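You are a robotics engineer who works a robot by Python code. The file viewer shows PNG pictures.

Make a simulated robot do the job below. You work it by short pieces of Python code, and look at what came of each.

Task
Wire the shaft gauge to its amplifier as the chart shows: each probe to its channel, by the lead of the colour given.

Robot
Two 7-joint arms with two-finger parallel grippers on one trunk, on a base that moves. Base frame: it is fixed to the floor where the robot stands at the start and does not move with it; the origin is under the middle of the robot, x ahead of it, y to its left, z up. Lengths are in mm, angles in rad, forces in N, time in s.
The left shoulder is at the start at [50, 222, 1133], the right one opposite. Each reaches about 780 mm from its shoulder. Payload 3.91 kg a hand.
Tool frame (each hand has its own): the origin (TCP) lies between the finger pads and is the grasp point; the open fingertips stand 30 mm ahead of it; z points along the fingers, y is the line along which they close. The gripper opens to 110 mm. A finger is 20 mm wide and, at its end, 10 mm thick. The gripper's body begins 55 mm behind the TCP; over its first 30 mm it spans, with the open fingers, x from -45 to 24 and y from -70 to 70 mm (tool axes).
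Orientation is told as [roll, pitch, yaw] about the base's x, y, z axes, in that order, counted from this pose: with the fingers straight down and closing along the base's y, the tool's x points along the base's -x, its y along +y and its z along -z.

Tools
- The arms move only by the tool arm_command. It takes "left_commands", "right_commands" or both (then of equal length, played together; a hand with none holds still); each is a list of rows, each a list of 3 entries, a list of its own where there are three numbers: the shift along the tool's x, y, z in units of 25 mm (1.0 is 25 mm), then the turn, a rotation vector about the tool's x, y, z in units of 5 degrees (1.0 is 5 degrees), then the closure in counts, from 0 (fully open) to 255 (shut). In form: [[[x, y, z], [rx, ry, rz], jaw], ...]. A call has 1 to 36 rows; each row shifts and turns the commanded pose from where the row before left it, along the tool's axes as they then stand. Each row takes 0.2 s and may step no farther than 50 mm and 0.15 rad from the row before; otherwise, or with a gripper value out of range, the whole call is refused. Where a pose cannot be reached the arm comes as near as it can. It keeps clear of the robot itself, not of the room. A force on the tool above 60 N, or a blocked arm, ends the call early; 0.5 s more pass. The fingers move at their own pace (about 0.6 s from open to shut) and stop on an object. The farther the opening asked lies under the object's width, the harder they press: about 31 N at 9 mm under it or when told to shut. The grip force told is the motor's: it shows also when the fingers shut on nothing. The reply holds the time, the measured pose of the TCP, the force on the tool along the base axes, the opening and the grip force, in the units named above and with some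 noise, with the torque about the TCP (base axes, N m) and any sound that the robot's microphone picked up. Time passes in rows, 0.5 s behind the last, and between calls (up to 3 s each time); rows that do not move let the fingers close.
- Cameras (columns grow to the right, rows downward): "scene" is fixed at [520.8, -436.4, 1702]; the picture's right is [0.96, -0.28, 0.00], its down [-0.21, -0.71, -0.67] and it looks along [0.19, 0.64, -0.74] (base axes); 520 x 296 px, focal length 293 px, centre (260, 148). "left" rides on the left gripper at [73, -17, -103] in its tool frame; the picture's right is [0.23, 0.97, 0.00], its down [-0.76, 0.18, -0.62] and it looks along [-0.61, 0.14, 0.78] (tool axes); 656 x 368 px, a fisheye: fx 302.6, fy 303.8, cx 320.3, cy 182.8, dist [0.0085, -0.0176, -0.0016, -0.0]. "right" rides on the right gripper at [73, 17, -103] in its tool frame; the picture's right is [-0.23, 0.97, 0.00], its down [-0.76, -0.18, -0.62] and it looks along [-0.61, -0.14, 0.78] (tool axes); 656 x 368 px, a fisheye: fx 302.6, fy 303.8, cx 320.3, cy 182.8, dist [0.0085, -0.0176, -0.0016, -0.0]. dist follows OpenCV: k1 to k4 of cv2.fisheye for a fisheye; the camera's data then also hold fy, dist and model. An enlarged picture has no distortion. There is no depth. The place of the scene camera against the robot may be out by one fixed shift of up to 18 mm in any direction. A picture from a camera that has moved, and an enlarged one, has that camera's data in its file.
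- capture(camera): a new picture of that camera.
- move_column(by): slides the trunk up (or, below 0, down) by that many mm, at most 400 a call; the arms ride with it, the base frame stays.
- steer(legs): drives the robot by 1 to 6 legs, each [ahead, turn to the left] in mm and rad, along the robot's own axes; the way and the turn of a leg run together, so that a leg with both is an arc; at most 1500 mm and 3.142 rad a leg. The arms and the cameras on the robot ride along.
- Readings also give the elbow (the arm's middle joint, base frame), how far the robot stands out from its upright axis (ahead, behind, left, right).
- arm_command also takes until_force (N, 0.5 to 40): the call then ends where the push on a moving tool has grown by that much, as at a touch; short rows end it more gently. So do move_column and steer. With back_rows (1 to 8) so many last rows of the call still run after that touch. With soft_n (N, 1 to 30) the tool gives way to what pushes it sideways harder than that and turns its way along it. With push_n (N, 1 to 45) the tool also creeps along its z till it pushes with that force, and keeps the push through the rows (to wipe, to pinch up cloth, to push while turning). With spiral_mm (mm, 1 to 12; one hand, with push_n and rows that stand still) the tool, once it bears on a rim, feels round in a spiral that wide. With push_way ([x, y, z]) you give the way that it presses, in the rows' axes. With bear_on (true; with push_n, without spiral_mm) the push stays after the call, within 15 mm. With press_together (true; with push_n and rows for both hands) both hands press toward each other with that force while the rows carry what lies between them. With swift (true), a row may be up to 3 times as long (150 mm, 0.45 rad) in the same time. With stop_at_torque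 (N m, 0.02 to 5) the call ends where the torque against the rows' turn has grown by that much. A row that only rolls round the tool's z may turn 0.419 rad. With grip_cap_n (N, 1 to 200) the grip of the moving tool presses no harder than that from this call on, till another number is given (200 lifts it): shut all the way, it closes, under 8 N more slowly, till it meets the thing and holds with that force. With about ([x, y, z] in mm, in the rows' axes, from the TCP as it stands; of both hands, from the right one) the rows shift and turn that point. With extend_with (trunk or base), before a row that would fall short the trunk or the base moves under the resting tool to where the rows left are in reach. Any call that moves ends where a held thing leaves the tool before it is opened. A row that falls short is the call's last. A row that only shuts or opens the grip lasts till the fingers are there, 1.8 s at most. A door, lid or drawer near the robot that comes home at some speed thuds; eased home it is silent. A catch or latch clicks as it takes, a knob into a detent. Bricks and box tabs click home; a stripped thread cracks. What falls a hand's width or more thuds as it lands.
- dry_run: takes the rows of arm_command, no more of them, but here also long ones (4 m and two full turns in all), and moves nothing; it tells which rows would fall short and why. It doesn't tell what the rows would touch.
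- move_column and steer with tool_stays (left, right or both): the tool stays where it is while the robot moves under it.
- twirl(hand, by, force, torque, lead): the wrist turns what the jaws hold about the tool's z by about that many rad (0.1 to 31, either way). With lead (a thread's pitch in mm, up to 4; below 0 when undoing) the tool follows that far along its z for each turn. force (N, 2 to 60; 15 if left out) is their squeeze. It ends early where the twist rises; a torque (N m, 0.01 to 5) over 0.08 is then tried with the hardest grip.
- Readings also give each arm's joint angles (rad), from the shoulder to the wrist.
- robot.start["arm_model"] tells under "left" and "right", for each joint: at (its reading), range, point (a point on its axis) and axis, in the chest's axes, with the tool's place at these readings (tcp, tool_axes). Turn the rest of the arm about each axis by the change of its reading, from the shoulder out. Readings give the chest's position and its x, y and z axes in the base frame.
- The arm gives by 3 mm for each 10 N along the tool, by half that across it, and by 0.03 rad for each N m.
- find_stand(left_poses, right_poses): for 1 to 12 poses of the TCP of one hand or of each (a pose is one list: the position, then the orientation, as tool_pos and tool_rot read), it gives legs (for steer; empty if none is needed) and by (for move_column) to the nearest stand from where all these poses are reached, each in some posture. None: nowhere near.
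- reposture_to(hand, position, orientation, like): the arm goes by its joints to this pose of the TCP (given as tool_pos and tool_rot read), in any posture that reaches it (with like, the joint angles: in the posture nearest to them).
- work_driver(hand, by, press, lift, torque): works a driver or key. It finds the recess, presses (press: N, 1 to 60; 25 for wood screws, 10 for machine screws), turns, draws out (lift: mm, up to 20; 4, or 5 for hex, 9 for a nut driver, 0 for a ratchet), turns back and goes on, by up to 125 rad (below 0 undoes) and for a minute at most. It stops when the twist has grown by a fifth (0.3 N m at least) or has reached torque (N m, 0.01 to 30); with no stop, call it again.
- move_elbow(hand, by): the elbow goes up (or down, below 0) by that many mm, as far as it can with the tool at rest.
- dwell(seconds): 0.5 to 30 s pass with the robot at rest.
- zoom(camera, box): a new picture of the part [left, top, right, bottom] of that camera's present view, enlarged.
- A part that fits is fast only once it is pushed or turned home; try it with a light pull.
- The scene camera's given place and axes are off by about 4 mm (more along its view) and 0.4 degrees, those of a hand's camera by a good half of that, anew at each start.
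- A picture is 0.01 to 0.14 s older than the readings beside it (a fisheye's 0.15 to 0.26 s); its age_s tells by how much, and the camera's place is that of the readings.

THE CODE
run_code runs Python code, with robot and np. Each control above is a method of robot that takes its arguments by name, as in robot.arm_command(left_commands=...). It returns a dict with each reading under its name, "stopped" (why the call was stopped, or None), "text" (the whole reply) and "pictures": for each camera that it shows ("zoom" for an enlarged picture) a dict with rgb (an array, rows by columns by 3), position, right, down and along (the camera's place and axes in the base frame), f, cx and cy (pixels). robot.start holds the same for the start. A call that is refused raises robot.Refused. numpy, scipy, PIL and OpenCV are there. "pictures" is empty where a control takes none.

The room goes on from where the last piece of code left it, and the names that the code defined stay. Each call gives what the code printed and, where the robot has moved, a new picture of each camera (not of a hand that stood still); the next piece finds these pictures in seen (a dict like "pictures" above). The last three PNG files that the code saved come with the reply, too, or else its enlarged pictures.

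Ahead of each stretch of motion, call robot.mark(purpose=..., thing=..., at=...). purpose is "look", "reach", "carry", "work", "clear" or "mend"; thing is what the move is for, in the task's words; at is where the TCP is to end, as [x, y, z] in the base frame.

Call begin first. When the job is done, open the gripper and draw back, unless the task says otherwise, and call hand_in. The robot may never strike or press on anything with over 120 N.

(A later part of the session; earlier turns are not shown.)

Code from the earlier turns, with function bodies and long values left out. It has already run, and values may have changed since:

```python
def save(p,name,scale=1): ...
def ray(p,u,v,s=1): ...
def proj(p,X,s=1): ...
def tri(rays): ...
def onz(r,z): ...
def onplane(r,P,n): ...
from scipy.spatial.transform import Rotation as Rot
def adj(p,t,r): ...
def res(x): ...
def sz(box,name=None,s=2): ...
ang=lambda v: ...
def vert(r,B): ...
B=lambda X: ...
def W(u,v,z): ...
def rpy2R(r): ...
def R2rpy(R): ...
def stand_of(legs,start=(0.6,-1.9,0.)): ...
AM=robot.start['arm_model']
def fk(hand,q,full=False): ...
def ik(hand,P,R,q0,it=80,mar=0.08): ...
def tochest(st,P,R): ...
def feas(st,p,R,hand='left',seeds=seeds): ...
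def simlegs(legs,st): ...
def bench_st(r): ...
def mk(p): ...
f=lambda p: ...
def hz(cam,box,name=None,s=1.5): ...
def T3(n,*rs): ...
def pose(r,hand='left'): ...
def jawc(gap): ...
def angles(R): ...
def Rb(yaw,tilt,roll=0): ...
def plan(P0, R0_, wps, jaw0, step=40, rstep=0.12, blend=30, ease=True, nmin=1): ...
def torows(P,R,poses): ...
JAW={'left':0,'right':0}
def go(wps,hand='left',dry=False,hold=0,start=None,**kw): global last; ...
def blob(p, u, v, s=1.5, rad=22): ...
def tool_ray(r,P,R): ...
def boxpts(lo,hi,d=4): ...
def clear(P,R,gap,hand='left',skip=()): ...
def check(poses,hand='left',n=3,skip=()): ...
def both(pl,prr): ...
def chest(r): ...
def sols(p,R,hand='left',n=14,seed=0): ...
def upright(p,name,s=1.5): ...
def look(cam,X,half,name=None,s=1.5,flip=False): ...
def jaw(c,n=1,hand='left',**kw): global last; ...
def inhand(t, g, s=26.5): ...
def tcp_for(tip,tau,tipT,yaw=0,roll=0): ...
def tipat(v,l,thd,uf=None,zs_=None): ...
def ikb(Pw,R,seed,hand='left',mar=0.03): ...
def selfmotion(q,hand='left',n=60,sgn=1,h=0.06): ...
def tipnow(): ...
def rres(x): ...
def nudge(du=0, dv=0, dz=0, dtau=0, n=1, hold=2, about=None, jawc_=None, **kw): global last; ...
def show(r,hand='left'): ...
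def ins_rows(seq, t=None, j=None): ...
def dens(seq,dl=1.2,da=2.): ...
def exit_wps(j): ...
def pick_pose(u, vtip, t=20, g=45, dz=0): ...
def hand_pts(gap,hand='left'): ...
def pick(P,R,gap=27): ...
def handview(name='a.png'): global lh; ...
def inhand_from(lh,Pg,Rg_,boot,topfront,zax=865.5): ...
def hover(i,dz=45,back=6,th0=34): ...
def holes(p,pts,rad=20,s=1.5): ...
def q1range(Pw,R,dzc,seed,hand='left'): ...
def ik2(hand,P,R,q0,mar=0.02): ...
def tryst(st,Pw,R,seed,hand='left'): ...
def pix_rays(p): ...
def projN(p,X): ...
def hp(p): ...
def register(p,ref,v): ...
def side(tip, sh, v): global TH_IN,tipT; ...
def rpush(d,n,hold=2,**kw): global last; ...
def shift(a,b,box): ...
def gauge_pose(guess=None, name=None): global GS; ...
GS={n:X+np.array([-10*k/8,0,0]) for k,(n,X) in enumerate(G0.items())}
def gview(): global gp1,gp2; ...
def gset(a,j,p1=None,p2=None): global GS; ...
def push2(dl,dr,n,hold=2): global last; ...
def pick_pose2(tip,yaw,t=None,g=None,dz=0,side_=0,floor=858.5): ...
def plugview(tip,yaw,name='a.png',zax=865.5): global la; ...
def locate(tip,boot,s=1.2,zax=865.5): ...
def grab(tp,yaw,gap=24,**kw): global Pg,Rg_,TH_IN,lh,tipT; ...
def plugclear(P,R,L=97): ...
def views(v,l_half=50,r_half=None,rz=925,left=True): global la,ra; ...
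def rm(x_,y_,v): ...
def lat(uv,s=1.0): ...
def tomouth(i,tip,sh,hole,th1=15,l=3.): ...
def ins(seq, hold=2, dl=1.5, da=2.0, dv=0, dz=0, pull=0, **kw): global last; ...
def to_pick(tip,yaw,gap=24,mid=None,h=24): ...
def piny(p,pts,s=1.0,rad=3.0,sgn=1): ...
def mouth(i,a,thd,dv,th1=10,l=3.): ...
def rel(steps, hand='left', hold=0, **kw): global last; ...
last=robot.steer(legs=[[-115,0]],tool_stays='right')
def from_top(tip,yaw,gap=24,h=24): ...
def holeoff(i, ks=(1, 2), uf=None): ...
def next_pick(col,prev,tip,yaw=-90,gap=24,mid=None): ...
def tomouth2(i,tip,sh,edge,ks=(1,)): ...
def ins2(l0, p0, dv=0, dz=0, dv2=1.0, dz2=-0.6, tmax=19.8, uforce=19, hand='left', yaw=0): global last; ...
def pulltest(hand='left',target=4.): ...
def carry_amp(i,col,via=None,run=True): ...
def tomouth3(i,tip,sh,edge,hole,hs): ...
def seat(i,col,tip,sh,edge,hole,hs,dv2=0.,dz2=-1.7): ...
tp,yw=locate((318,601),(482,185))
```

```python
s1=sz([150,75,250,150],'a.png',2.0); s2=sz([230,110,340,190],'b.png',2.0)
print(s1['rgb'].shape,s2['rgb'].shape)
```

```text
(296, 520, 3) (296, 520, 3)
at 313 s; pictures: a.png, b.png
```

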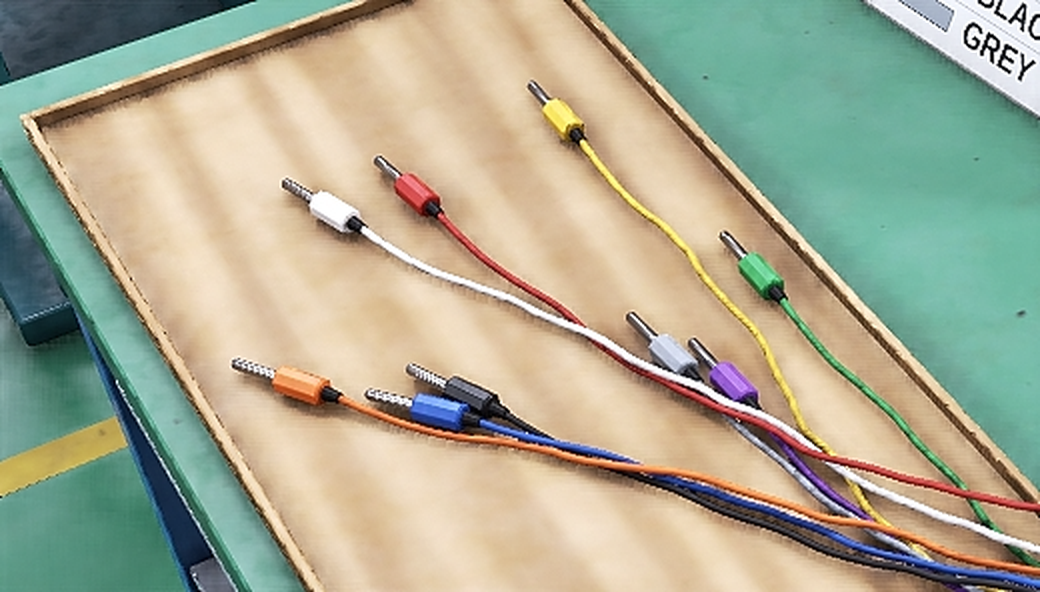

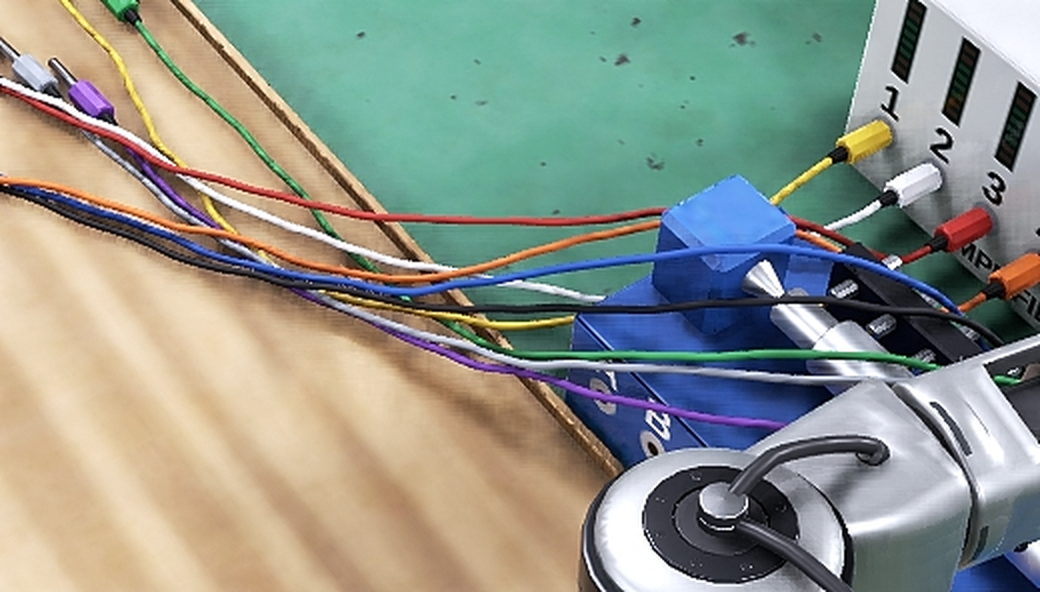

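```python
LP={}
for c,(t,b) in {'yellow':((533,85),(583,141)),'red':((377,160),(440,214)),'white':((284,183),(362,229)),'green':((723,234),(781,298)),'grey':((630,316),(700,380)),'purple':((691,342),(759,406)),'orange':((233,363),(339,397)),'blue':((367,394),(479,423)),'black':((408,369),(507,413))}.items():
    a=B(onz(ray(s1,*t,2),865.5))[:2]; e=B(onz(ray(s1,*b,2),865.5))[:2]; d=a-e; LP[c]=(a,np.degrees(np.arctan2(d[1],d[0]))); print(c,np.round(a),np.round(e),round(LP[c][1]),round(np.linalg.norm(d)))
print({k:np.round(v,1).tolist() for k,v in GS.items()})
print(robot.start['left_joint angles'],robot.start['right_joint angles'],robot.start['left_tool_pos'],robot.start['left_tool_rot'],robot.start['right_tool_pos'])
```

```text
yellow [752. 526.] [752. 461.] 90 65
red [645. 511.] [655. 446.] 99 66
white [592. 521.] [613. 458.] 108 66
green [779. 343.] [779. 278.] 90 64
grey [704. 311.] [712. 246.] 96 65
purple [722. 274.] [728. 212.] 95 63
orange [512. 394.] [549. 338.] 123 66
blue [562. 332.] [601. 280.] 127 65
black [587. 338.] [616. 279.] 116 66
{'A': [816.5, -105.6, 891.0], 'B': [816.8, -143.6, 891.0], 'C': [817.1, -181.6, 891.0], 'D': [817.3, -219.5, 891.0], 'E': [817.6, -257.5, 891.0], 'F': [817.9, -295.5, 891.0], 'G': [818.2, -333.5, 891.0], 'H': [818.5, -371.5, 891.0], 'J': [818.8, -409.5, 891.0]}
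[0.309, 1.833, -0.091, 2.035, 1.895, -1.656, 0.426] [1.888, 0.204, -1.428, 1.431, -1.285, 1.81, -1.859] [316.1, 410.2, 1050.5] [0.0, 0.0, 0.002] [427.9, -1.6, 1112.9]
at 313 s; pictures: none, as the robot has not moved
```

```python
tT=np.array([-43.5,0,42.])
LPOS={c:pick_pose2(*LP[c]) for c in ('yellow','red','white','orange','blue')}
LPOS['cord']=(W(780,-20,890),Rb(100,10)); LPOS['pullend']=(W(620,-300,930),Rb(60,10)); LPOS['pick2']=pick_pose2((742,-10),66)
for n in 'AEJ': LPOS[n]=tcp_for((GS[n][0]+30,GS[n][1],891),20,tT)
seedL=[0.6,1.6,-0.6,1.5,1.6,-1.5,0.3]
def camR(yaw,tilt,roll):
    # hand pointing along yaw/tilt, rolled about its own z
    return Rb(yaw,tilt)@Rot.from_euler('z',np.radians(roll)).as_matrix()
for st in [(160,-240,0,1134),(160,-240,-15,1134),(160,-200,-15,1134),(160,-280,-10,1134),(160,-200,-30,1134),(160,-160,-15,1134)]:
    out=[]
    for k,(P,R) in LPOS.items():
        s=list(seedL); s[6]=0.3+np.radians(angles(R)[0])*0.9
        q,e=tryst(st,P,R,s); out.append((k,e,q[3],q[6]))
    print(st,' '.join(f'{k}:{e}/{a}/{b}' for k,e,a,b in out))
    for nm,(P,R) in {'y90':(W(740,-560,1000),Rb(85,50)),'y70':(W(720,-560,1000),Rb(70,55)),'side':(W(720,-550,1000),camR(35,70,-90)),'side2':(W(720,-550,1000),camR(35,70,90))}.items():
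        r=[tryst(st,P,R,s,'right') for s in (last['right_joint angles'],robot.start['right_joint angles'],[1.2,0.3,-1.2,1.2,-1.5,1.0,-1.0])]
        print('     ',nm,np.round(B(R@np.array([-0.61,-0.14,0.78])),1),min(r,key=lambda x:x[1]))
```

```text
(160, -240, 0, 1134) yellow:90.3/0.14/1.0 red:23.8/0.14/1.07 white:12.0/0.14/1.18 orange:0.0/1.32/2.12 blue:0.0/1.24/2.3 cord:0.0/0.45/2.0 pullend:0.0/1.23/2.34 pick2:0.0/1.25/1.92 A:0.0/1.06/0.62 E:0.0/0.59/0.76 J:64.1/0.49/0.92
      y90 [ 0.2  1.  -0. ] ([1.55, 0.46, -2.55, 0.05, -2.84, -1.81, -1.83], np.float64(21.1))
      y70 [0.5 0.9 0.1] ([1.83, 0.75, -2.55, 0.81, -2.84, -1.28, -1.84], np.float64(45.5))
      side [ 0.3  0.9 -0.1] ([1.1, 1.29, -1.22, 1.7, -1.03, 0.33, 0.85], np.float64(0.0))
      side2 [ 0.9 -0.1 -0.4] ([0.8, 1.24, -0.85, 1.7, -1.23, 0.43, -2.18], np.float64(0.0))
(160, -240, -15, 1134) yellow:65.1/0.14/0.93 red:2.3/0.14/1.0 white:0.0/0.46/1.28 orange:0.0/1.47/2.17 blue:0.0/1.45/2.36 cord:0.0/1.08/2.29 pullend:0.0/1.55/2.53 pick2:0.0/1.58/2.09 A:0.0/1.44/0.77 E:0.0/1.15/0.92 J:6.5/0.14/0.77
      y90 [ 0.2  1.  -0. ] ([1.56, 0.15, -2.55, 0.05, -2.84, -1.71, -1.8], np.float64(35.1))
      y70 [0.5 0.9 0.1] ([1.78, 0.36, -2.53, 0.63, -2.84, -1.31, -1.75], np.float64(0.0))
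      side [ 0.3  0.9 -0.1] ([1.1, 0.8, -1.07, 1.44, -1.29, 0.55, 0.91], np.float64(0.0))
      side2 [ 0.9 -0.1 -0.4] ([1.06, 0.78, -1.01, 1.44, -1.34, 0.58, -2.22], np.float64(0.0))
(160, -200, -15, 1134) yellow:42.4/0.14/0.98 red:0.0/0.73/1.34 white:0.0/0.86/1.55 orange:0.0/1.62/2.31 blue:0.0/1.57/2.49 cord:0.0/1.06/2.27 pullend:0.0/1.41/2.54 pick2:0.0/1.54/2.17 A:0.0/1.4/0.83 E:0.0/1.02/0.96 J:28.7/0.16/0.86
      y90 [ 0.2  1.  -0. ] ([1.56, 0.22, -2.55, 0.05, -2.84, -1.73, -1.84], np.float64(49.1))
      y70 [0.5 0.9 0.1] ([1.6, 0.29, -2.5, 0.18, -2.84, -1.58, -1.72], np.float64(0.0))
      side [ 0.3  0.9 -0.1] ([1.11, 0.83, -1.06, 1.34, -1.12, 0.62, 0.72], np.float64(0.0))
      side2 [ 0.9 -0.1 -0.4] ([1.05, 0.8, -0.94, 1.34, -1.21, 0.67, -2.39], np.float64(0.0))
(160, -280, -10, 1134) yellow:95.1/0.14/0.91 red:32.6/0.14/0.98 white:23.8/0.14/1.1 orange:0.0/1.27/2.03 blue:0.0/1.25/2.19 cord:0.0/0.93/2.11 pullend:0.0/1.58/2.46 pick2:0.0/1.52/1.99 A:0.0/1.35/0.66 E:0.0/1.13/0.85 J:2.6/0.14/0.73
      y90 [ 0.2  1.  -0. ] ([1.56, 0.19, -2.55, 0.05, -2.84, -1.72, -1.77], np.float64(13.5))
      y70 [0.5 0.9 0.1] ([1.9, 0.5, -2.55, 0.95, -2.84, -1.1, -1.77], np.float64(9.8))
      side [ 0.3  0.9 -0.1] ([1.07, 0.91, -1.1, 1.61, -1.51, 0.46, 1.19], np.float64(0.0))
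      side2 [ 0.9 -0.1 -0.4] ([1.03, 0.9, -1.04, 1.61, -1.54, 0.49, -1.95], np.float64(0.0))
(160, -200, -30, 1134) yellow:31.5/0.14/0.92 red:0.0/0.81/1.32 white:0.0/0.9/1.46 orange:0.0/1.66/2.2 blue:0.0/1.67/2.43 cord:0.0/1.39/2.47 pullend:0.0/1.71/2.69 pick2:0.0/1.81/2.28 A:0.0/1.68/0.99 E:0.0/1.41/1.14 J:0.0/0.73/1.05
      y90 [ 0.2  1.  -0. ] ([1.55, -0.03, -1.45, 0.14, -0.85, 1.61, 1.39], np.float64(93.6))
      y70 [0.5 0.9 0.1] ([1.59, -0.02, -2.53, 0.14, -2.8, -1.49, -1.69], np.float64(47.7))
      side [ 0.3  0.9 -0.1] ([1.24, 0.35, -1.11, 0.94, -1.08, 0.76, 0.54], np.float64(0.0))
      side2 [ 0.9 -0.1 -0.4] ([1.24, 0.35, -1.11, 0.94, -1.08, 0.76, -2.61], np.float64(0.0))
(160, -160, -15, 1134) yellow:21.2/0.14/1.03 red:0.0/0.99/1.55 white:0.0/1.1/1.74 orange:0.0/1.75/2.45 blue:0.0/1.67/2.61 cord:0.0/1.01/2.35 pullend:0.0/1.23/2.49 pick2:0.0/1.47/2.25 A:0.0/1.33/0.88 E:0.0/0.83/0.96 J:52.9/0.25/0.94
      y90 [ 0.2  1.  -0. ] ([1.56, 0.27, -2.55, 0.05, -2.84, -1.74, -1.87], np.float64(65.0))
      y70 [0.5 0.9 0.1] ([1.59, 0.33, -2.52, 0.14, -2.83, -1.62, -1.74], np.float64(16.9))
      side [ 0.3  0.9 -0.1] ([1.11, 0.83, -1.01, 1.21, -1.02, 0.72, 0.57], np.float64(0.0))
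      side2 [ 0.9 -0.1 -0.4] ([1.06, 0.81, -0.92, 1.21, -1.1, 0.76, -2.54], np.float64(0.0))
at 313 s; pictures: none, as the robot has not moved
```

```python
LQ={'yellow':pick_pose2(*LP['yellow'],t=26),'red':pick_pose2(*LP['red']),'blue':pick_pose2(*LP['blue']),'pullend':(W(620,-300,930),Rb(40,10)),'J':tcp_for((GS['J'][0]+36,GS['J'][1],891),24,np.array([-41,0,45.]))}
for h in (-25,-35,-45):
  for v0 in (-220,-190,-160,-130):
    st=(150,v0,h,1134); out=[]
    for k,(P,R) in LQ.items():
        s=list(seedL); s[6]=0.3+np.radians(angles(R)[0]-h)*0.8
        q,e=tryst(st,P,R,s); out.append(f'{k}:{e}/{q[3]}/{q[6]}')
    P,R=W(720,-550,1000),camR(35,70,-90); q,e=tryst(st,P,R,[1.24,0.35,-1.11,0.94,-1.08,0.76,0.54],'right')
    print(st,' '.join(out),'| R',e,q)
```

```text
(150, -220, -25, 1134) yellow:39.9/0.14/0.98 red:0.0/0.54/1.21 blue:0.0/1.55/2.39 pullend:0.0/1.7/2.29 J:0.0/0.61/1.01 | R 0.0 [1.22, 0.47, -1.12, 1.09, -1.13, 0.67, 0.65]
(150, -190, -25, 1134) yellow:22.7/0.14/1.01 red:0.0/0.82/1.41 blue:0.0/1.64/2.49 pullend:0.0/1.6/2.31 J:3.2/0.14/0.87 | R 0.0 [1.22, 0.47, -1.08, 0.99, -1.07, 0.75, 0.55]
(150, -160, -25, 1134) yellow:6.4/0.14/1.05 red:0.0/1.01/1.55 blue:0.0/1.72/2.59 pullend:0.0/1.49/2.29 J:21.0/0.14/0.91 | R 0.0 [1.23, 0.46, -1.04, 0.87, -1.03, 0.84, 0.45]
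(150, -130, -25, 1134) yellow:0.0/0.52/1.26 red:0.0/1.16/1.68 blue:0.0/1.79/2.69 pullend:0.0/1.36/2.27 J:39.6/0.14/0.95 | R 0.0 [1.27, 0.43, -1.01, 0.7, -0.98, 0.94, 0.34]
(150, -220, -35, 1134) yellow:38.2/0.14/0.94 red:0.0/0.49/1.08 blue:0.0/1.57/2.3 pullend:0.0/1.89/2.37 J:0.0/1.02/1.11 | R 0.0 [1.31, 0.14, -1.19, 0.74, -0.98, 0.77, 0.44]
(150, -190, -35, 1134) yellow:19.8/0.14/0.98 red:0.0/0.81/1.3 blue:0.0/1.67/2.41 pullend:0.0/1.79/2.38 J:0.0/0.84/1.08 | R 0.0 [1.35, 0.11, -1.2, 0.57, -0.88, 0.86, 0.31]
(150, -160, -35, 1134) yellow:2.1/0.14/1.02 red:0.0/1.01/1.46 blue:0.0/1.76/2.51 pullend:0.0/1.69/2.39 J:0.0/0.59/1.05 | R 0.0 [1.41, -0.03, -1.06, 0.17, -0.89, 1.05, 0.12]
(150, -130, -35, 1134) yellow:0.0/0.62/1.33 red:0.0/1.18/1.59 blue:0.0/1.84/2.61 pullend:0.0/1.57/2.37 J:5.5/0.14/0.93 | R 13.0 [1.42, -0.01, -1.1, 0.14, -0.84, 1.07, 0.09]
(150, -220, -45, 1134) yellow:47.9/0.35/0.87 red:2.5/0.14/0.86 blue:0.0/1.54/2.16 pullend:0.0/2.05/2.44 J:0.0/1.29/1.26 | R 11.4 [1.44, -0.3, -1.49, 0.14, -0.49, 0.94, 0.12]
(150, -190, -45, 1134) yellow:27.1/0.31/0.89 red:0.0/0.68/1.18 blue:0.0/1.65/2.26 pullend:0.0/1.97/2.47 J:0.0/1.16/1.22 | R 22.4 [1.45, -0.26, -1.54, 0.14, -0.43, 0.96, 0.1]
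(150, -160, -45, 1134) yellow:7.1/0.26/0.92 red:0.0/0.93/1.2 blue:0.0/1.75/2.37 pullend:0.0/1.87/2.48 J:0.0/1.0/1.17 | R 34.4 [1.45, -0.22, -1.53, 0.14, -0.43, 0.98, 0.09]
(150, -130, -45, 1134) yellow:0.0/0.57/1.19 red:0.0/1.12/1.44 blue:0.0/1.84/2.47 pullend:0.0/1.77/2.45 J:0.0/0.81/1.17 | R 47.3 [1.46, -0.18, -1.56, 0.14, -0.39, 0.99, 0.07]
at 313 s; pictures: none, as the robot has not moved
```

```python
for st in [(150,-130,-40,1134),(150,-140,-40,1134),(160,-135,-38,1134),(150,-125,-43,1134)]:
    out=[]
    for k,(P,R) in LQ.items():
        s=list(seedL); s[6]=0.3+np.radians(angles(R)[0]-st[2])*0.8
        q,e=tryst(st,P,R,s); out.append(f'{k}:{e}/{q[3]}/{q[6]}')
    print(st,' '.join(out))
    for tp_,ang in [((670,-540,1020),(20,70,-90)),((680,-560,1020),(10,70,-90)),((660,-560,1020),(15,72,-90)),((700,-560,1020),(5,70,-90))]:
        P,R=W(*tp_),camR(*ang); q,e=tryst(st,P,R,[1.24,0.35,-1.11,0.94,-1.08,0.76,0.54],'right')
        c=P+R@np.array([73,17,-103.]); al=R@np.array([-0.61,-0.14,0.78]); rt=R@np.array([-0.23,0.97,0]); dn=R@np.array([-0.76,-0.18,-0.62])
        cam=dict(position=c,along=al,right=rt,down=dn,f=302.6,fy=303.8,cx=320.3,cy=182.8,dist=[0.0085,-0.0176,-0.0016,0],model='fisheye')
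        print('    ',tp_,ang,e,q,'cam',np.round(B(c)),[np.round(proj(cam,W(*GS[n]))).tolist() for n in 'AEJ'])
print(last['left_joint angles'],last['right_joint angles'])
r=robot.capture(camera='right'); save(r['pictures']['right'],'c.png')
```

```text
(150, -130, -40, 1134) yellow:0.0/0.62/1.27 red:0.0/1.16/1.52 blue:0.0/1.85/2.56 pullend:0.0/1.67/2.43 J:0.0/0.56/1.07
     (670, -540, 1020) (20, 70, -90) 0.0 [1.31, 0.3, -1.22, 1.01, -1.2, 0.59, 0.8] cam [ 599. -644. 1039.] [[374.0, 218.0], [378.0, 174.0], [384.0, 99.0]]
     (680, -560, 1020) (10, 70, -90) 0.0 [1.35, 0.31, -1.31, 1.03, -1.44, 0.44, 1.13] cam [ 592. -650. 1039.] [[394.0, 263.0], [397.0, 219.0], [399.0, 145.0]]
     (660, -560, 1020) (15, 72, -90) 0.0 [1.3, 0.37, -1.25, 1.09, -1.27, 0.49, 0.9] cam [ 579. -657. 1036.] [[385.0, 236.0], [388.0, 193.0], [391.0, 120.0]]
     (700, -560, 1020) (5, 70, -90) 0.0 [1.36, 0.23, -1.32, 0.96, -1.64, 0.4, 1.35] cam [ 604. -642. 1039.] [[409.0, 289.0], [412.0, 244.0], [414.0, 168.0]]
(150, -140, -40, 1134) yellow:0.0/0.51/1.2 red:0.0/1.1/1.48 blue:0.0/1.82/2.52 pullend:0.0/1.71/2.42 J:0.0/0.67/1.08
     (670, -540, 1020) (20, 70, -90) 0.0 [1.31, 0.31, -1.24, 1.05, -1.23, 0.56, 0.85] cam [ 599. -644. 1039.] [[374.0, 218.0], [378.0, 174.0], [384.0, 99.0]]
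     (680, -560, 1020) (10, 70, -90) 0.0 [1.35, 0.31, -1.32, 1.07, -1.51, 0.43, 1.21] cam [ 592. -650. 1039.] [[394.0, 263.0], [397.0, 219.0], [399.0, 145.0]]
     (660, -560, 1020) (15, 72, -90) 0.0 [1.3, 0.37, -1.26, 1.13, -1.32, 0.47, 0.97] cam [ 579. -657. 1036.] [[385.0, 236.0], [388.0, 193.0], [391.0, 120.0]]
     (700, -560, 1020) (5, 70, -90) 0.0 [1.35, 0.23, -1.3, 1.0, -1.74, 0.41, 1.43] cam [ 604. -642. 1039.] [[409.0, 289.0], [412.0, 244.0], [414.0, 168.0]]
(160, -135, -38, 1134) yellow:0.0/0.68/1.31 red:0.0/1.19/1.54 blue:0.0/1.87/2.57 pullend:0.0/1.68/2.45 J:0.0/0.6/1.09
     (670, -540, 1020) (20, 70, -90) 0.0 [1.3, 0.41, -1.24, 1.15, -1.27, 0.55, 0.91] cam [ 599. -644. 1039.] [[374.0, 218.0], [378.0, 174.0], [384.0, 99.0]]
     (680, -560, 1020) (10, 70, -90) 0.0 [1.32, 0.41, -1.29, 1.17, -1.59, 0.44, 1.29] cam [ 592. -650. 1039.] [[394.0, 263.0], [397.0, 219.0], [399.0, 145.0]]
     (660, -560, 1020) (15, 72, -90) 0.0 [1.29, 0.48, -1.27, 1.22, -1.35, 0.45, 1.02] cam [ 579. -657. 1036.] [[385.0, 236.0], [388.0, 193.0], [391.0, 120.0]]
     (700, -560, 1020) (5, 70, -90) 0.0 [1.3, 0.33, -1.23, 1.11, -1.85, 0.45, 1.51] cam [ 604. -642. 1039.] [[409.0, 289.0], [412.0, 244.0], [414.0, 168.0]]
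(150, -125, -43, 1134) yellow:0.0/0.64/1.26 red:0.0/1.16/1.51 blue:0.0/1.86/2.53 pullend:0.0/1.71/2.45 J:0.0/0.68/1.11
     (670, -540, 1020) (20, 70, -90) 0.0 [1.33, 0.2, -1.22, 0.88, -1.13, 0.63, 0.69] cam [ 599. -644. 1039.] [[374.0, 218.0], [378.0, 174.0], [384.0, 99.0]]
     (680, -560, 1020) (10, 70, -90) 0.0 [1.37, 0.21, -1.32, 0.91, -1.31, 0.46, 0.98] cam [ 592. -650. 1039.] [[394.0, 263.0], [397.0, 219.0], [399.0, 145.0]]
     (660, -560, 1020) (15, 72, -90) 0.0 [1.31, 0.27, -1.23, 0.98, -1.2, 0.53, 0.79] cam [ 579. -657. 1036.] [[385.0, 236.0], [388.0, 193.0], [391.0, 120.0]]
     (700, -560, 1020) (5, 70, -90) 0.0 [1.4, 0.13, -1.38, 0.84, -1.42, 0.39, 1.15] cam [ 604. -642. 1039.] [[409.0, 289.0], [412.0, 244.0], [414.0, 168.0]]
[0.592, 1.44, -0.654, 1.913, 1.382, -1.196, 0.19] [1.347, -0.059, -1.691, 1.518, -2.438, 0.41, -2.424]
at 313 s; pictures: c.png
```

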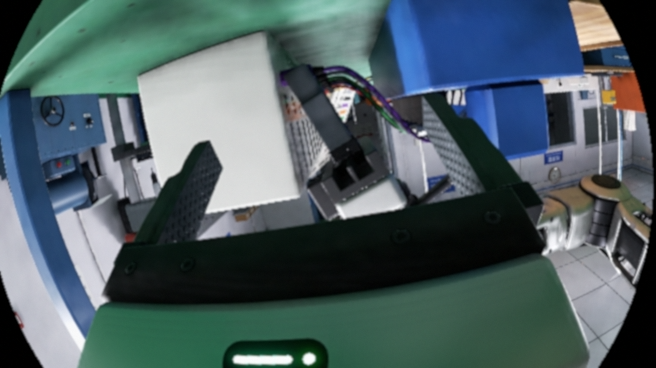

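```python
ST=(150,-135,-40,1134)
for tp_,ang in [((660,-540,1020),(34,68,-90)),((650,-540,1020),(35,70,-90)),((670,-530,1020),(33,70,-90))]:
    P,R=W(*tp_),camR(*ang); q,e=tryst(ST,P,R,[1.24,0.35,-1.11,0.94,-1.08,0.76,0.54],'right')
    c=P+R@np.array([73,17,-103.]); al=R@np.array([-0.61,-0.14,0.78]); rt=R@np.array([-0.23,0.97,0]); dn=R@np.array([-0.76,-0.18,-0.62])
    cam=dict(position=c,along=al,right=rt,down=dn,f=302.6,fy=303.8,cx=320.3,cy=182.8,dist=[0.0085,-0.0176,-0.0016,0],model='fisheye')
    print('    ',tp_,ang,e,q,'cam',np.round(B(c)),[np.round(proj(cam,W(*GS[n]))).tolist() for n in 'AEJ'])
s0=bench_st(last); h0=s0[2]
def relp(a,l,z): return W(s0[0]+a*np.cos(h0)-l*np.sin(h0),s0[1]+a*np.sin(h0)+l*np.cos(h0),z)
Pr,Rr=pose(last,'right'); br=B(Pr)
for a,l,z in [(500,0,1060),(540,20,1060),(470,-60,1060)]:
    wr=[(W(br[0]+10,br[1]-70,br[2]+30),Rr,0),(relp(a,l,z),camR(np.degrees(h0)+74,68,-90),0)]
    print(np.round(B(wr[-1][0])),tryst((s0[0],s0[1],np.degrees(h0),1134),wr[-1][0],wr[-1][1],[1.24,0.35,-1.11,0.94,-1.08,0.76,0.54],'right')); go(wr,hand='right',dry=True)
legs=[[-130,-h0],[-100,0],[-520,-np.pi/2],[-380,0],[0,np.radians(50)]]
tr=simlegs(legs,s0); print(np.round(tr[9::10],2))
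def dbench(p): 
    q=np.array([max(450-p[0],0,p[0]-1227),max(-514-p[1],0)]); return np.linalg.norm(q)
print(min(dbench(p) for p in tr))
```

```text
(660, -540, 1020) (34, 68, -90) 0.0 [1.34, 0.22, -1.15, 0.76, -0.98, 0.92, 0.43] cam [ 616. -657. 1043.] [[342.0, 163.0], [349.0, 123.0], [361.0, 53.0]]
     (650, -540, 1020) (35, 70, -90) 0.0 [1.33, 0.27, -1.18, 0.82, -0.91, 0.9, 0.4] cam [ 608. -659. 1039.] [[345.0, 154.0], [352.0, 113.0], [364.0, 43.0]]
     (670, -530, 1020) (33, 70, -90) 0.0 [1.33, 0.19, -1.15, 0.76, -0.97, 0.87, 0.43] cam [ 624. -647. 1039.] [[353.0, 168.0], [361.0, 127.0], [375.0, 55.0]]
[1191. -716. 1060.] ([1.3, 0.69, -1.22, 1.76, -1.31, 0.65, 1.1], np.float64(0.0))
17 right hand would fall short: row 15, 16, 17 (row 15: joint 5, 7 at its end (1 is at the shoulder); short by 9.0 mm and 0.07 rad; another posture of the arm reaches the last pose; with extend_with the robot looks for a place from which the rows are in reach)
[1225. -687. 1060.] ([1.32, 0.56, -1.22, 1.54, -1.24, 0.69, 0.99], np.float64(0.0))
17 right hand would fall short: row 15, 16, 17 (row 15: joint 5, 7 at its end (1 is at the shoulder); short by 7.0 mm and 0.052 rad; another posture of the arm reaches the last pose; with extend_with the robot looks for a place from which the rows are in reach)
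[1176. -782. 1060.] ([1.23, 0.91, -1.15, 1.91, -1.19, 0.68, 1.01], np.float64(0.0))
17 right hand would fall short: row 15, 16, 17 (row 15: joint 5, 7 at its end (1 is at the shoulder); short by 20.0 mm and 0.105 rad; another posture of the arm reaches the last pose; with extend_with the robot looks for a place from which the rows are in reach)
[[ 576.7 -851.2    0. ]
 [ 476.7 -851.2    0. ]
 [ 145.3 -519.8   -1.6]
 [ 145.3 -139.8   -1.6]
 [ 145.3 -139.8   -0.7]]
304.6482167670776
at 313 s; pictures: scene
```

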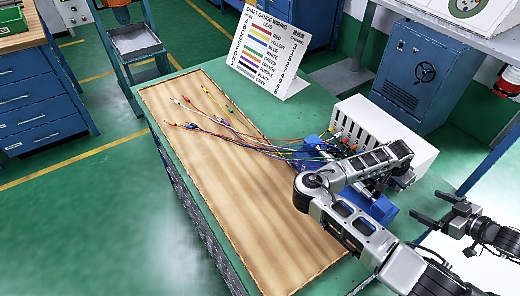

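```python
def jpath(hand,qs,n):
    # tool poses along a joint-space path, tied to the measured pose at the start
    c,Rc=chest(last); qs=np.array(qs,float); d=np.r_[0,np.cumsum(np.abs(np.diff(qs,axis=0)).max(1))]; out=[]
    P0,R0_=pose(last,hand); p,r=fk(hand,qs[0]); dP=P0-(c+Rc@p); dR=R0_@(Rc@r).T
    for s in np.linspace(0,1,n+1)[1:]:
        s=s-0.5*np.sin(2*np.pi*s)/(2*np.pi)
        q=np.array([np.interp(s*d[-1],d,qs[:,k]) for k in range(7)]); p,r=fk(hand,q); out.append((c+Rc@p+dP,dR@Rc@r,JAW[hand]))
    return out
q0=np.array(last['right_joint angles']); qT=np.array([1.3,0.69,-1.22,1.76,-1.31,0.65,1.1])
qm=q0+(qT-q0)*np.array([0.4,0.5,0.4,0.4,0.15,0.5,0.15])
pr_=jpath('right',[q0,qm,qT],30)
for p in pr_[::3]+pr_[-1:]: print(np.round(B(p[0])),clear(p[0],p[1],110,'right')[0])
rr=torows(*pose(last,'right'),pr_); print(max(np.linalg.norm(r[0])*25 for r in rr),max(np.linalg.norm(r[1])*np.radians(5) for r in rr))
print(robot.dry_run(right_commands=rr)['text'])
```

```text
[1039. -494.  951.] (39.8, 'finger', 'gauge')
[1103. -534.  961.] (32.4, 'finger', 'post')
[1178. -598.  977.] (52.4, 'finger', 'post')
[1185. -614.  983.] (47.8, 'finger', 'post')
[1190. -634.  992.] (71.6, 'finger', 'post')
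[1193. -655. 1005.] (111.9, 'finger', 'post')
[1194. -675. 1020.] (133.7, 'finger', 'post')
[1193. -692. 1035.] (136.6, 'finger', 'post')
[1192. -704. 1047.] (142.1, 'finger', 'post')
[1190. -713. 1056.] (150.3, 'finger', 'post')
[1189. -718. 1062.] (156.0, 'finger', 'post')
34.92716043278571 0.22970803602764245
every row is in reach
at 313 s; pictures: scene
```

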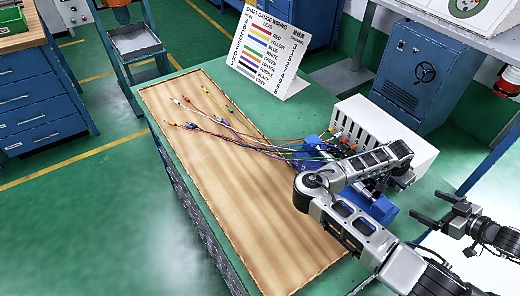

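```python
def resample(P0,R0_,poses,step=40,rstep=0.13):
    return plan(P0,R0_,poses,poses[0][2],step=step,rstep=rstep,blend=40)
stn=(s0[0],s0[1],np.degrees(h0),1134)
Pr,Rr=pose(last,'right'); Pv=W(1075,-615,1005); qv,e=tryst(stn,Pv,Rr,q0,'right'); print(qv,e)
qT=np.array([1.27,0.8,-1.19,1.84,-1.25,0.67,1.05])
dense=jpath('right',[q0,np.array(qv),qT],60)
pr_=resample(Pr,Rr,dense)
for p in pr_[::3]+pr_[-1:]: print(np.round(B(p[0])),clear(p[0],p[1],110,'right')[0])
P,R=pose(last); b=B(P); j=jawc(24)
wl=exit_wps(j)+[(W(b[0]-30,b[1],1075),Rb(20,8),j)]
pl_=plan(P,R,wl,j); check(pl_[1:])
rl,rr=both(pl_,pr_); print(len(rl),max(np.linalg.norm(r[0])*25 for r in rr),max(np.linalg.norm(r[1])*np.radians(5) for r in rr))
print(robot.dry_run(left_commands=rl,right_commands=rr)['text'])
```

```text
[1.67, 0.39, -1.84, 1.91, -2.26, 0.24, -2.39] 0.0
[1029. -501.  954.] (42.7, 'finger', 'gauge')
[1070. -598.  998.] (85.9, 'finger', 'post')
[1085. -621. 1013.] (102.7, 'finger', 'post')
[1098. -627. 1019.] (116.0, 'finger', 'post')
[1110. -635. 1024.] (127.6, 'finger', 'post')
[1122. -644. 1028.] (107.0, 'finger', 'post')
[1132. -654. 1031.] (101.4, 'finger', 'post')
[1142. -665. 1035.] (109.4, 'finger', 'post')
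[1151. -677. 1038.] (127.8, 'finger', 'post')
[1159. -689. 1041.] (150.1, 'finger', 'post')
[1166. -703. 1045.] (171.8, 'finger', 'post')
[1172. -716. 1049.] (171.7, 'finger', 'post')
[1177. -731. 1053.] (173.9, 'finger', 'post')
[1180. -746. 1059.] (184.2, 'finger', 'post')
[1182. -752. 1061.] (189.8, 'finger', 'post')
clear [(11.7, 0, ('finger', 'amp')), (44.5, 0, ('body', 'amp')), (46.2, 0, ('side', 'amp'))]
42 39.490735333834195 0.12864507797270203
Traceback (most recent call last):
  File "code150", line 13, in <module>
    print(robot.dry_run(left_commands=rl,right_commands=rr)['text'])
          ~~~~~~~~~~~~~^^^^^^^^^^^^^^^^^^^^^^^^^^^^^^^^^^^^
Refused: the rows must be a list of 1 to 36 entries
at 313 s; pictures: none, as the robot has not moved
```

```python
def rcam(P,R):
    return dict(position=P+R@np.array([73,17,-103.]),along=R@np.array([-0.61,-0.14,0.78]),right=R@np.array([-0.23,0.97,0]),down=R@np.array([-0.76,-0.18,-0.62]),f=302.6,fy=303.8,cx=320.3,cy=182.8,dist=[0.0085,-0.0176,-0.0016,0],model='fisheye')
print(np.round(AM['right']['range'],2).tolist())
res=[]
for yaw in (35,45,55,65):
  for tilt in (40,50,60,70):
    for roll in (-30,0,30):
        R=camR(yaw,tilt,roll); P=W(610,-650,1035)-R@np.array([73,17,-103.]); cam=rcam(P,R)
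        px=np.array([proj(cam,W(*GS[n])) for n in 'AEJ'])
        if px[:,0].min()<232 or px[:,0].max()>412 or px[:,1].max()>185 or px[:,1].min()<30: continue
        q,e=tryst(ST,P,R,[1.5,0.2,-2.0,0.9,-2.4,-0.9,-2.0],'right')
        if e<1: res.append((round(float(np.abs(np.array(q)-q0).max()),2),yaw,tilt,roll,np.round(B(P)).tolist(),q,np.round(px).tolist()))
for r in sorted(res)[:14]: print(r)
```

```text
[[-1.15, 2.97], [-0.4, 2.57], [-2.57, 2.57], [0.03, 2.51], [-2.86, 2.86], [-2.01, 2.01], [-3.0, 3.0]]
at 313 s; pictures: none, as the robot has not moved
```

```python
for cp in [(610,-650,1035),(560,-620,1035),(520,-600,1050)]:
  print(cp); res=[]
  for yaw in (25,35,45,55):
    for tilt in (45,60,75):
      for roll in (-60,-30,0):
        R=camR(yaw,tilt,roll); P=W(*cp)-R@np.array([73,17,-103.]); cam=rcam(P,R)
        px=np.array([proj(cam,W(*GS[n])) for n in 'AEJ'])
        if px[:,0].min()<232 or px[:,0].max()>412 or px[:,1].max()>185 or px[:,1].min()<30: continue
        q,e=tryst(ST,P,R,[1.5,0.2,-2.0,0.9,-2.4,-0.9,-2.0],'right')
        res.append((float(e),yaw,tilt,roll,np.round(B(P)).tolist(),q))
  for r in sorted(res)[:6]: print('  ',r)
```

```text
(610, -650, 1035)
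   (0.0, 35, 60, -60, [673.0, -539.0, 1028.0], [1.76, 0.02, -2.44, 0.55, -2.77, -0.94, -2.52])
   (24.8, 45, 45, -60, [648.0, -534.0, 998.0], [1.78, -0.01, -2.55, 0.57, -2.84, -1.07, -2.56])
   (41.1, 55, 45, -30, [663.0, -536.0, 1013.0], [1.69, -0.08, -2.55, 0.29, -2.84, -1.32, -2.09])
   (41.8, 45, 45, -30, [682.0, -547.0, 1013.0], [1.7, -0.08, -2.55, 0.33, -2.84, -1.17, -1.98])
(560, -620, 1035)
   (0.0, 25, 60, -60, [641.0, -522.0, 1028.0], [1.97, 0.2, -2.43, 1.15, -2.68, -0.48, -2.59])
   (18.4, 45, 45, -30, [632.0, -517.0, 1013.0], [1.9, 0.03, -2.55, 0.79, -2.84, -0.99, -2.03])
   (30.3, 55, 45, 0, [645.0, -528.0, 1014.0], [1.73, -0.06, -2.55, 0.38, -2.84, -1.3, -1.58])
(520, -600, 1050)
   (16.0, 35, 45, -30, [609.0, -511.0, 1028.0], [2.08, 0.13, -2.55, 1.15, -2.84, -0.71, -1.92])
   (18.8, 55, 45, 0, [605.0, -508.0, 1029.0], [1.94, 0.06, -2.55, 0.81, -2.84, -1.13, -1.61])
at 313 s; pictures: none, as the robot has not moved
```

```python
robot.mark(purpose='clear',thing='purple lead in channel 9',at=list(W(997,-349,1075)))
jaw(jawc(24),1)
P,R=pose(last); b=B(P); j=jawc(24)
pl_=plan(P,R,exit_wps(j)+[(W(b[0]-30,b[1],1075),Rb(20,8),j)],j)
Pr,Rr=pose(last,'right'); pr_=plan(Pr,Rr,[(W(1085,-630,1010),Rr,0)],0,step=28)
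rl,rr=both(pl_,pr_); d=robot.dry_run(left_commands=rl,right_commands=rr)['text']; print(len(rl),d)
if 'every row' in d:
    last=robot.arm_command(left_commands=rl,right_commands=rr); show(last); show(last,'right')
    gview(); s3=sz([250,120,330,185],'c.png',2)
```

```text
t 314.1 P [1027.4 -347.6  915.2] ang [-0.3 20.6 -0.1] F [-0.3  0.5  0.3] gap 24.2 grip 0.1
8 every row is in reach
t 316.2 P [ 994.7 -348.3 1074.7] ang [20.7  7.7  0.2] F [-0.1 -0.1 -0.6] gap 24.2 grip 0.0
t 316.2 P [1084.5 -627.8 1010.5] ang [90.7 65.1 -0.4] F [-0.7 -0.7  0.1] gap 110.1 grip 0.0
at 316 s; pictures: scene, right, left, a.png, b.png, c.png
```

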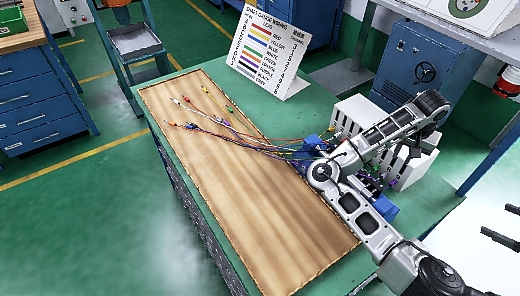

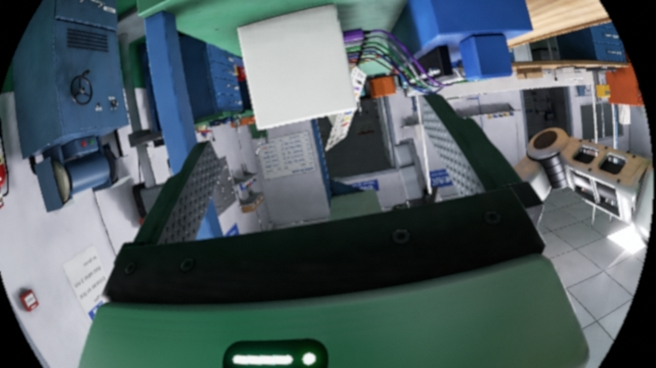

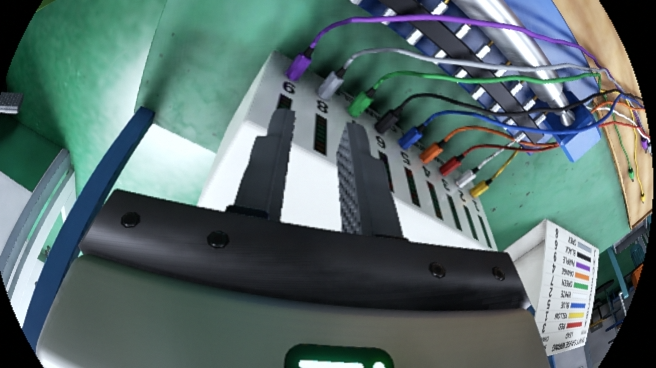

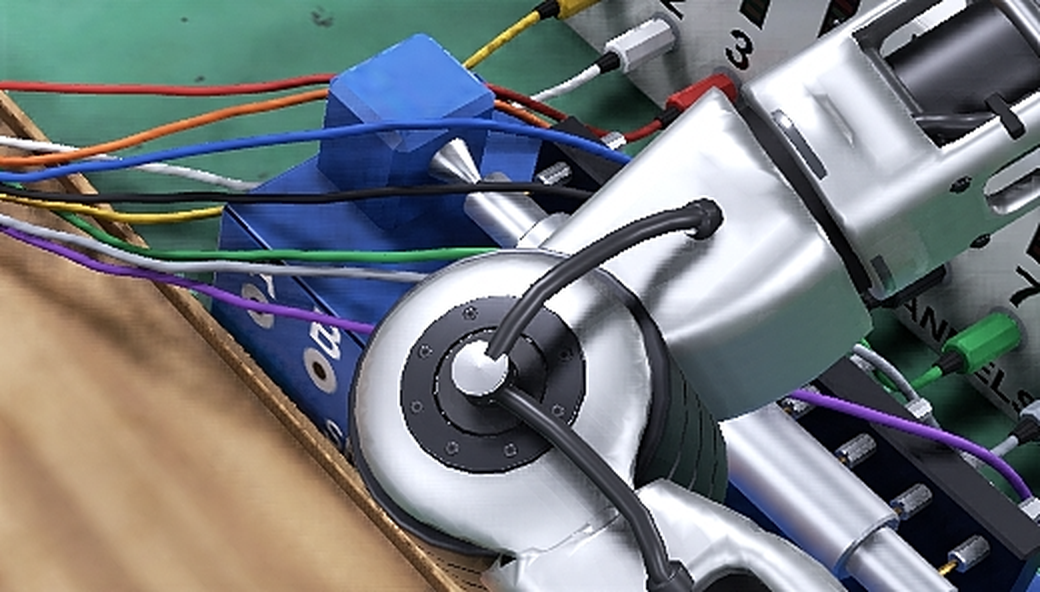

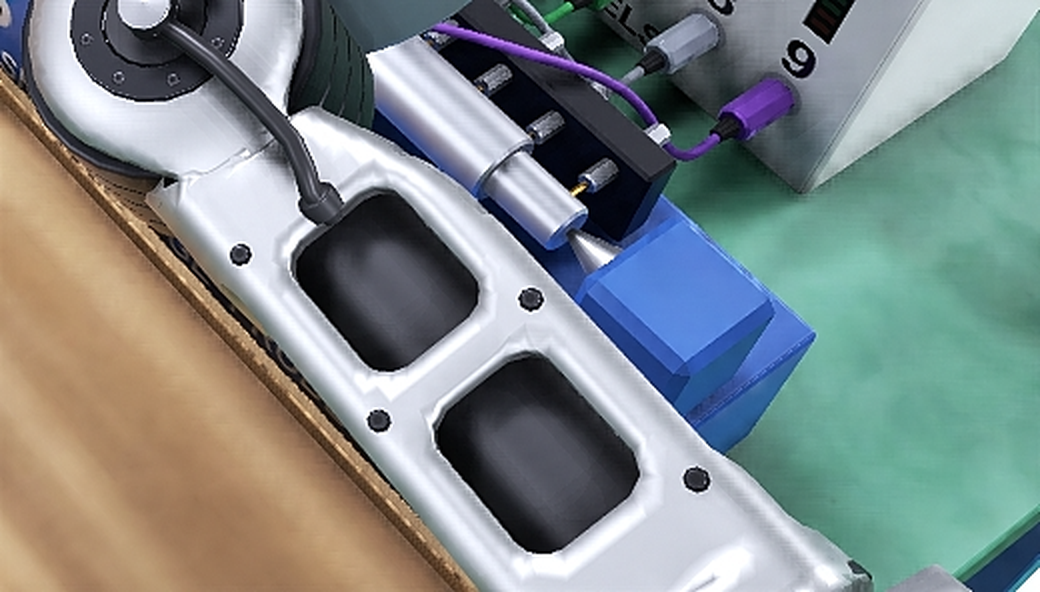

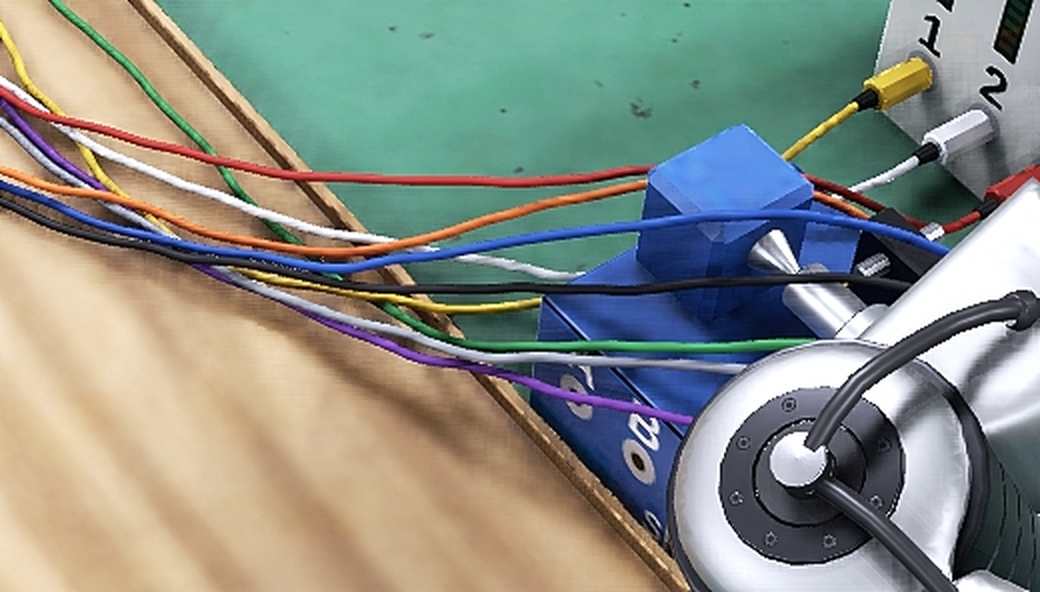

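```python
Pt,Rt=dense[-1][0],dense[-1][1]
robot.mark(purpose='look',thing='gauge sockets, right hand as side camera',at=list(W(660,-540,1020)))
last=robot.reposture_to(hand='right',position=list(Pt),orientation=list(R2rpy(Rt)),like=list(qT)); show(last,'right'); print(last['right_joint angles'],last['stands out'])
s0=bench_st(last); h0=s0[2]
legs=[[-150,-h0],[-80,0],[-545,-np.pi/2]]
tr=simlegs(legs,s0); print(np.round(tr[9::10],2),min(dbench(p) for p in tr))
if not last['stopped']:
    robot.mark(purpose='reach',thing='loose lead ends on the tray',at=list(W(770,-30,1000)))
    last=robot.steer(legs=legs); show(last); s=bench_st(last); print(s,np.degrees(s[2]))
```

```text
t 320.7 P [1181.8 -752.8 1061. ] ang [178.2  -0.1 -67.8] F [ 0.4 -0.  -0.2] gap 110.1 grip 0.1
[1.374, 0.824, -1.337, 1.843, -1.154, 0.585, 1.004] [550.0, 293.0, 572.0, 494.0]
[[ 556.8 -853.7    0. ]
 [ 476.8 -853.7    0. ]
 [ 129.5 -506.4   -1.6]] 319.46877768342824
t 326.6 P [ 541.1 -906.  1074.2] ang [-83.4   7.5   0.1] F [-0.1  0.7 -0.5] gap 24.2 grip 0.0
    ['cut short: leg 3']
[ 130.9 -505.4   -1.6] -90.30880584769275
at 327 s; pictures: scene, right, left
```

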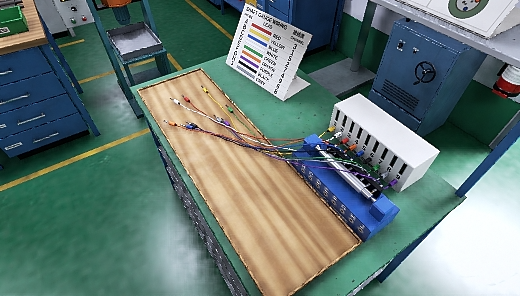

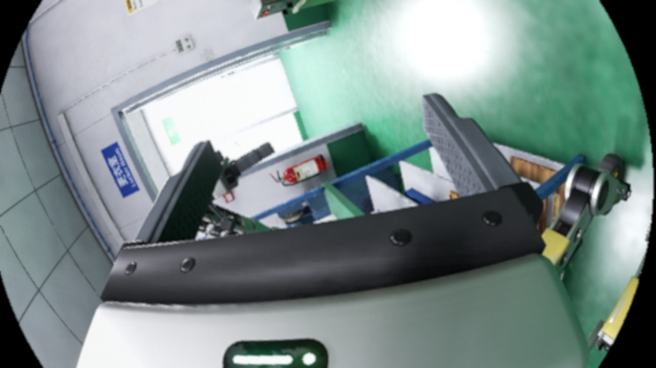

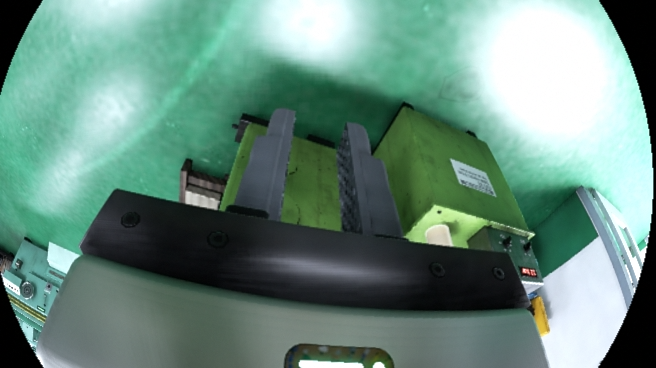

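```python
print(last['stopped']); print(last['text'])
gview(); s3=sz([300,110,420,200],'c.png',2)
```

```text
None
time: 326.6
left_tool_pos: [786.9, -703.1, 1074.2]
left_tool_rot: [0.002, -0.131, -1.153]
left_wrist_force: [-0.3, 0.6, -0.5]
left_wrist_torque: [-0.01, 0.0, 0.01]
left_finger_gap: 24.2
left_grip_force: 0.0
left_joint angles: [1.253, 1.311, -0.763, 1.827, 1.534, -1.967, 0.579]
left_elbow: [808.5, -428.2, 1123.6]
right_tool_pos: [393.6, -913.6, 1061.4]
right_tool_rot: [-1.185, 0.005, 1.6]
right_wrist_force: [0.2, 0.9, 0.5]
right_wrist_torque: [-0.04, 0.0, 0.01]
right_finger_gap: 110.1
right_grip_force: 0.1
right_joint angles: [1.372, 0.826, -1.337, 1.845, -1.155, 0.585, 1.0]
right_elbow: [-51.0, -818.6, 1100.1]
trunk travel left (down, up): [-380.0, 103.0]
robot x, y, heading: [275.8, -443.3, -1.273]
stands out: [550.0, 293.0, 572.0, 494.0]
chest position: [281.5, -443.4, 1137.5]
chest axes: [[0.2927, -0.9562, -0.0002], [0.9562, 0.2927, -0.0001], [0.0002, -0.0002, 1.0]]
cut short: leg 3
at 327 s; pictures: a.png, b.png, c.png
```

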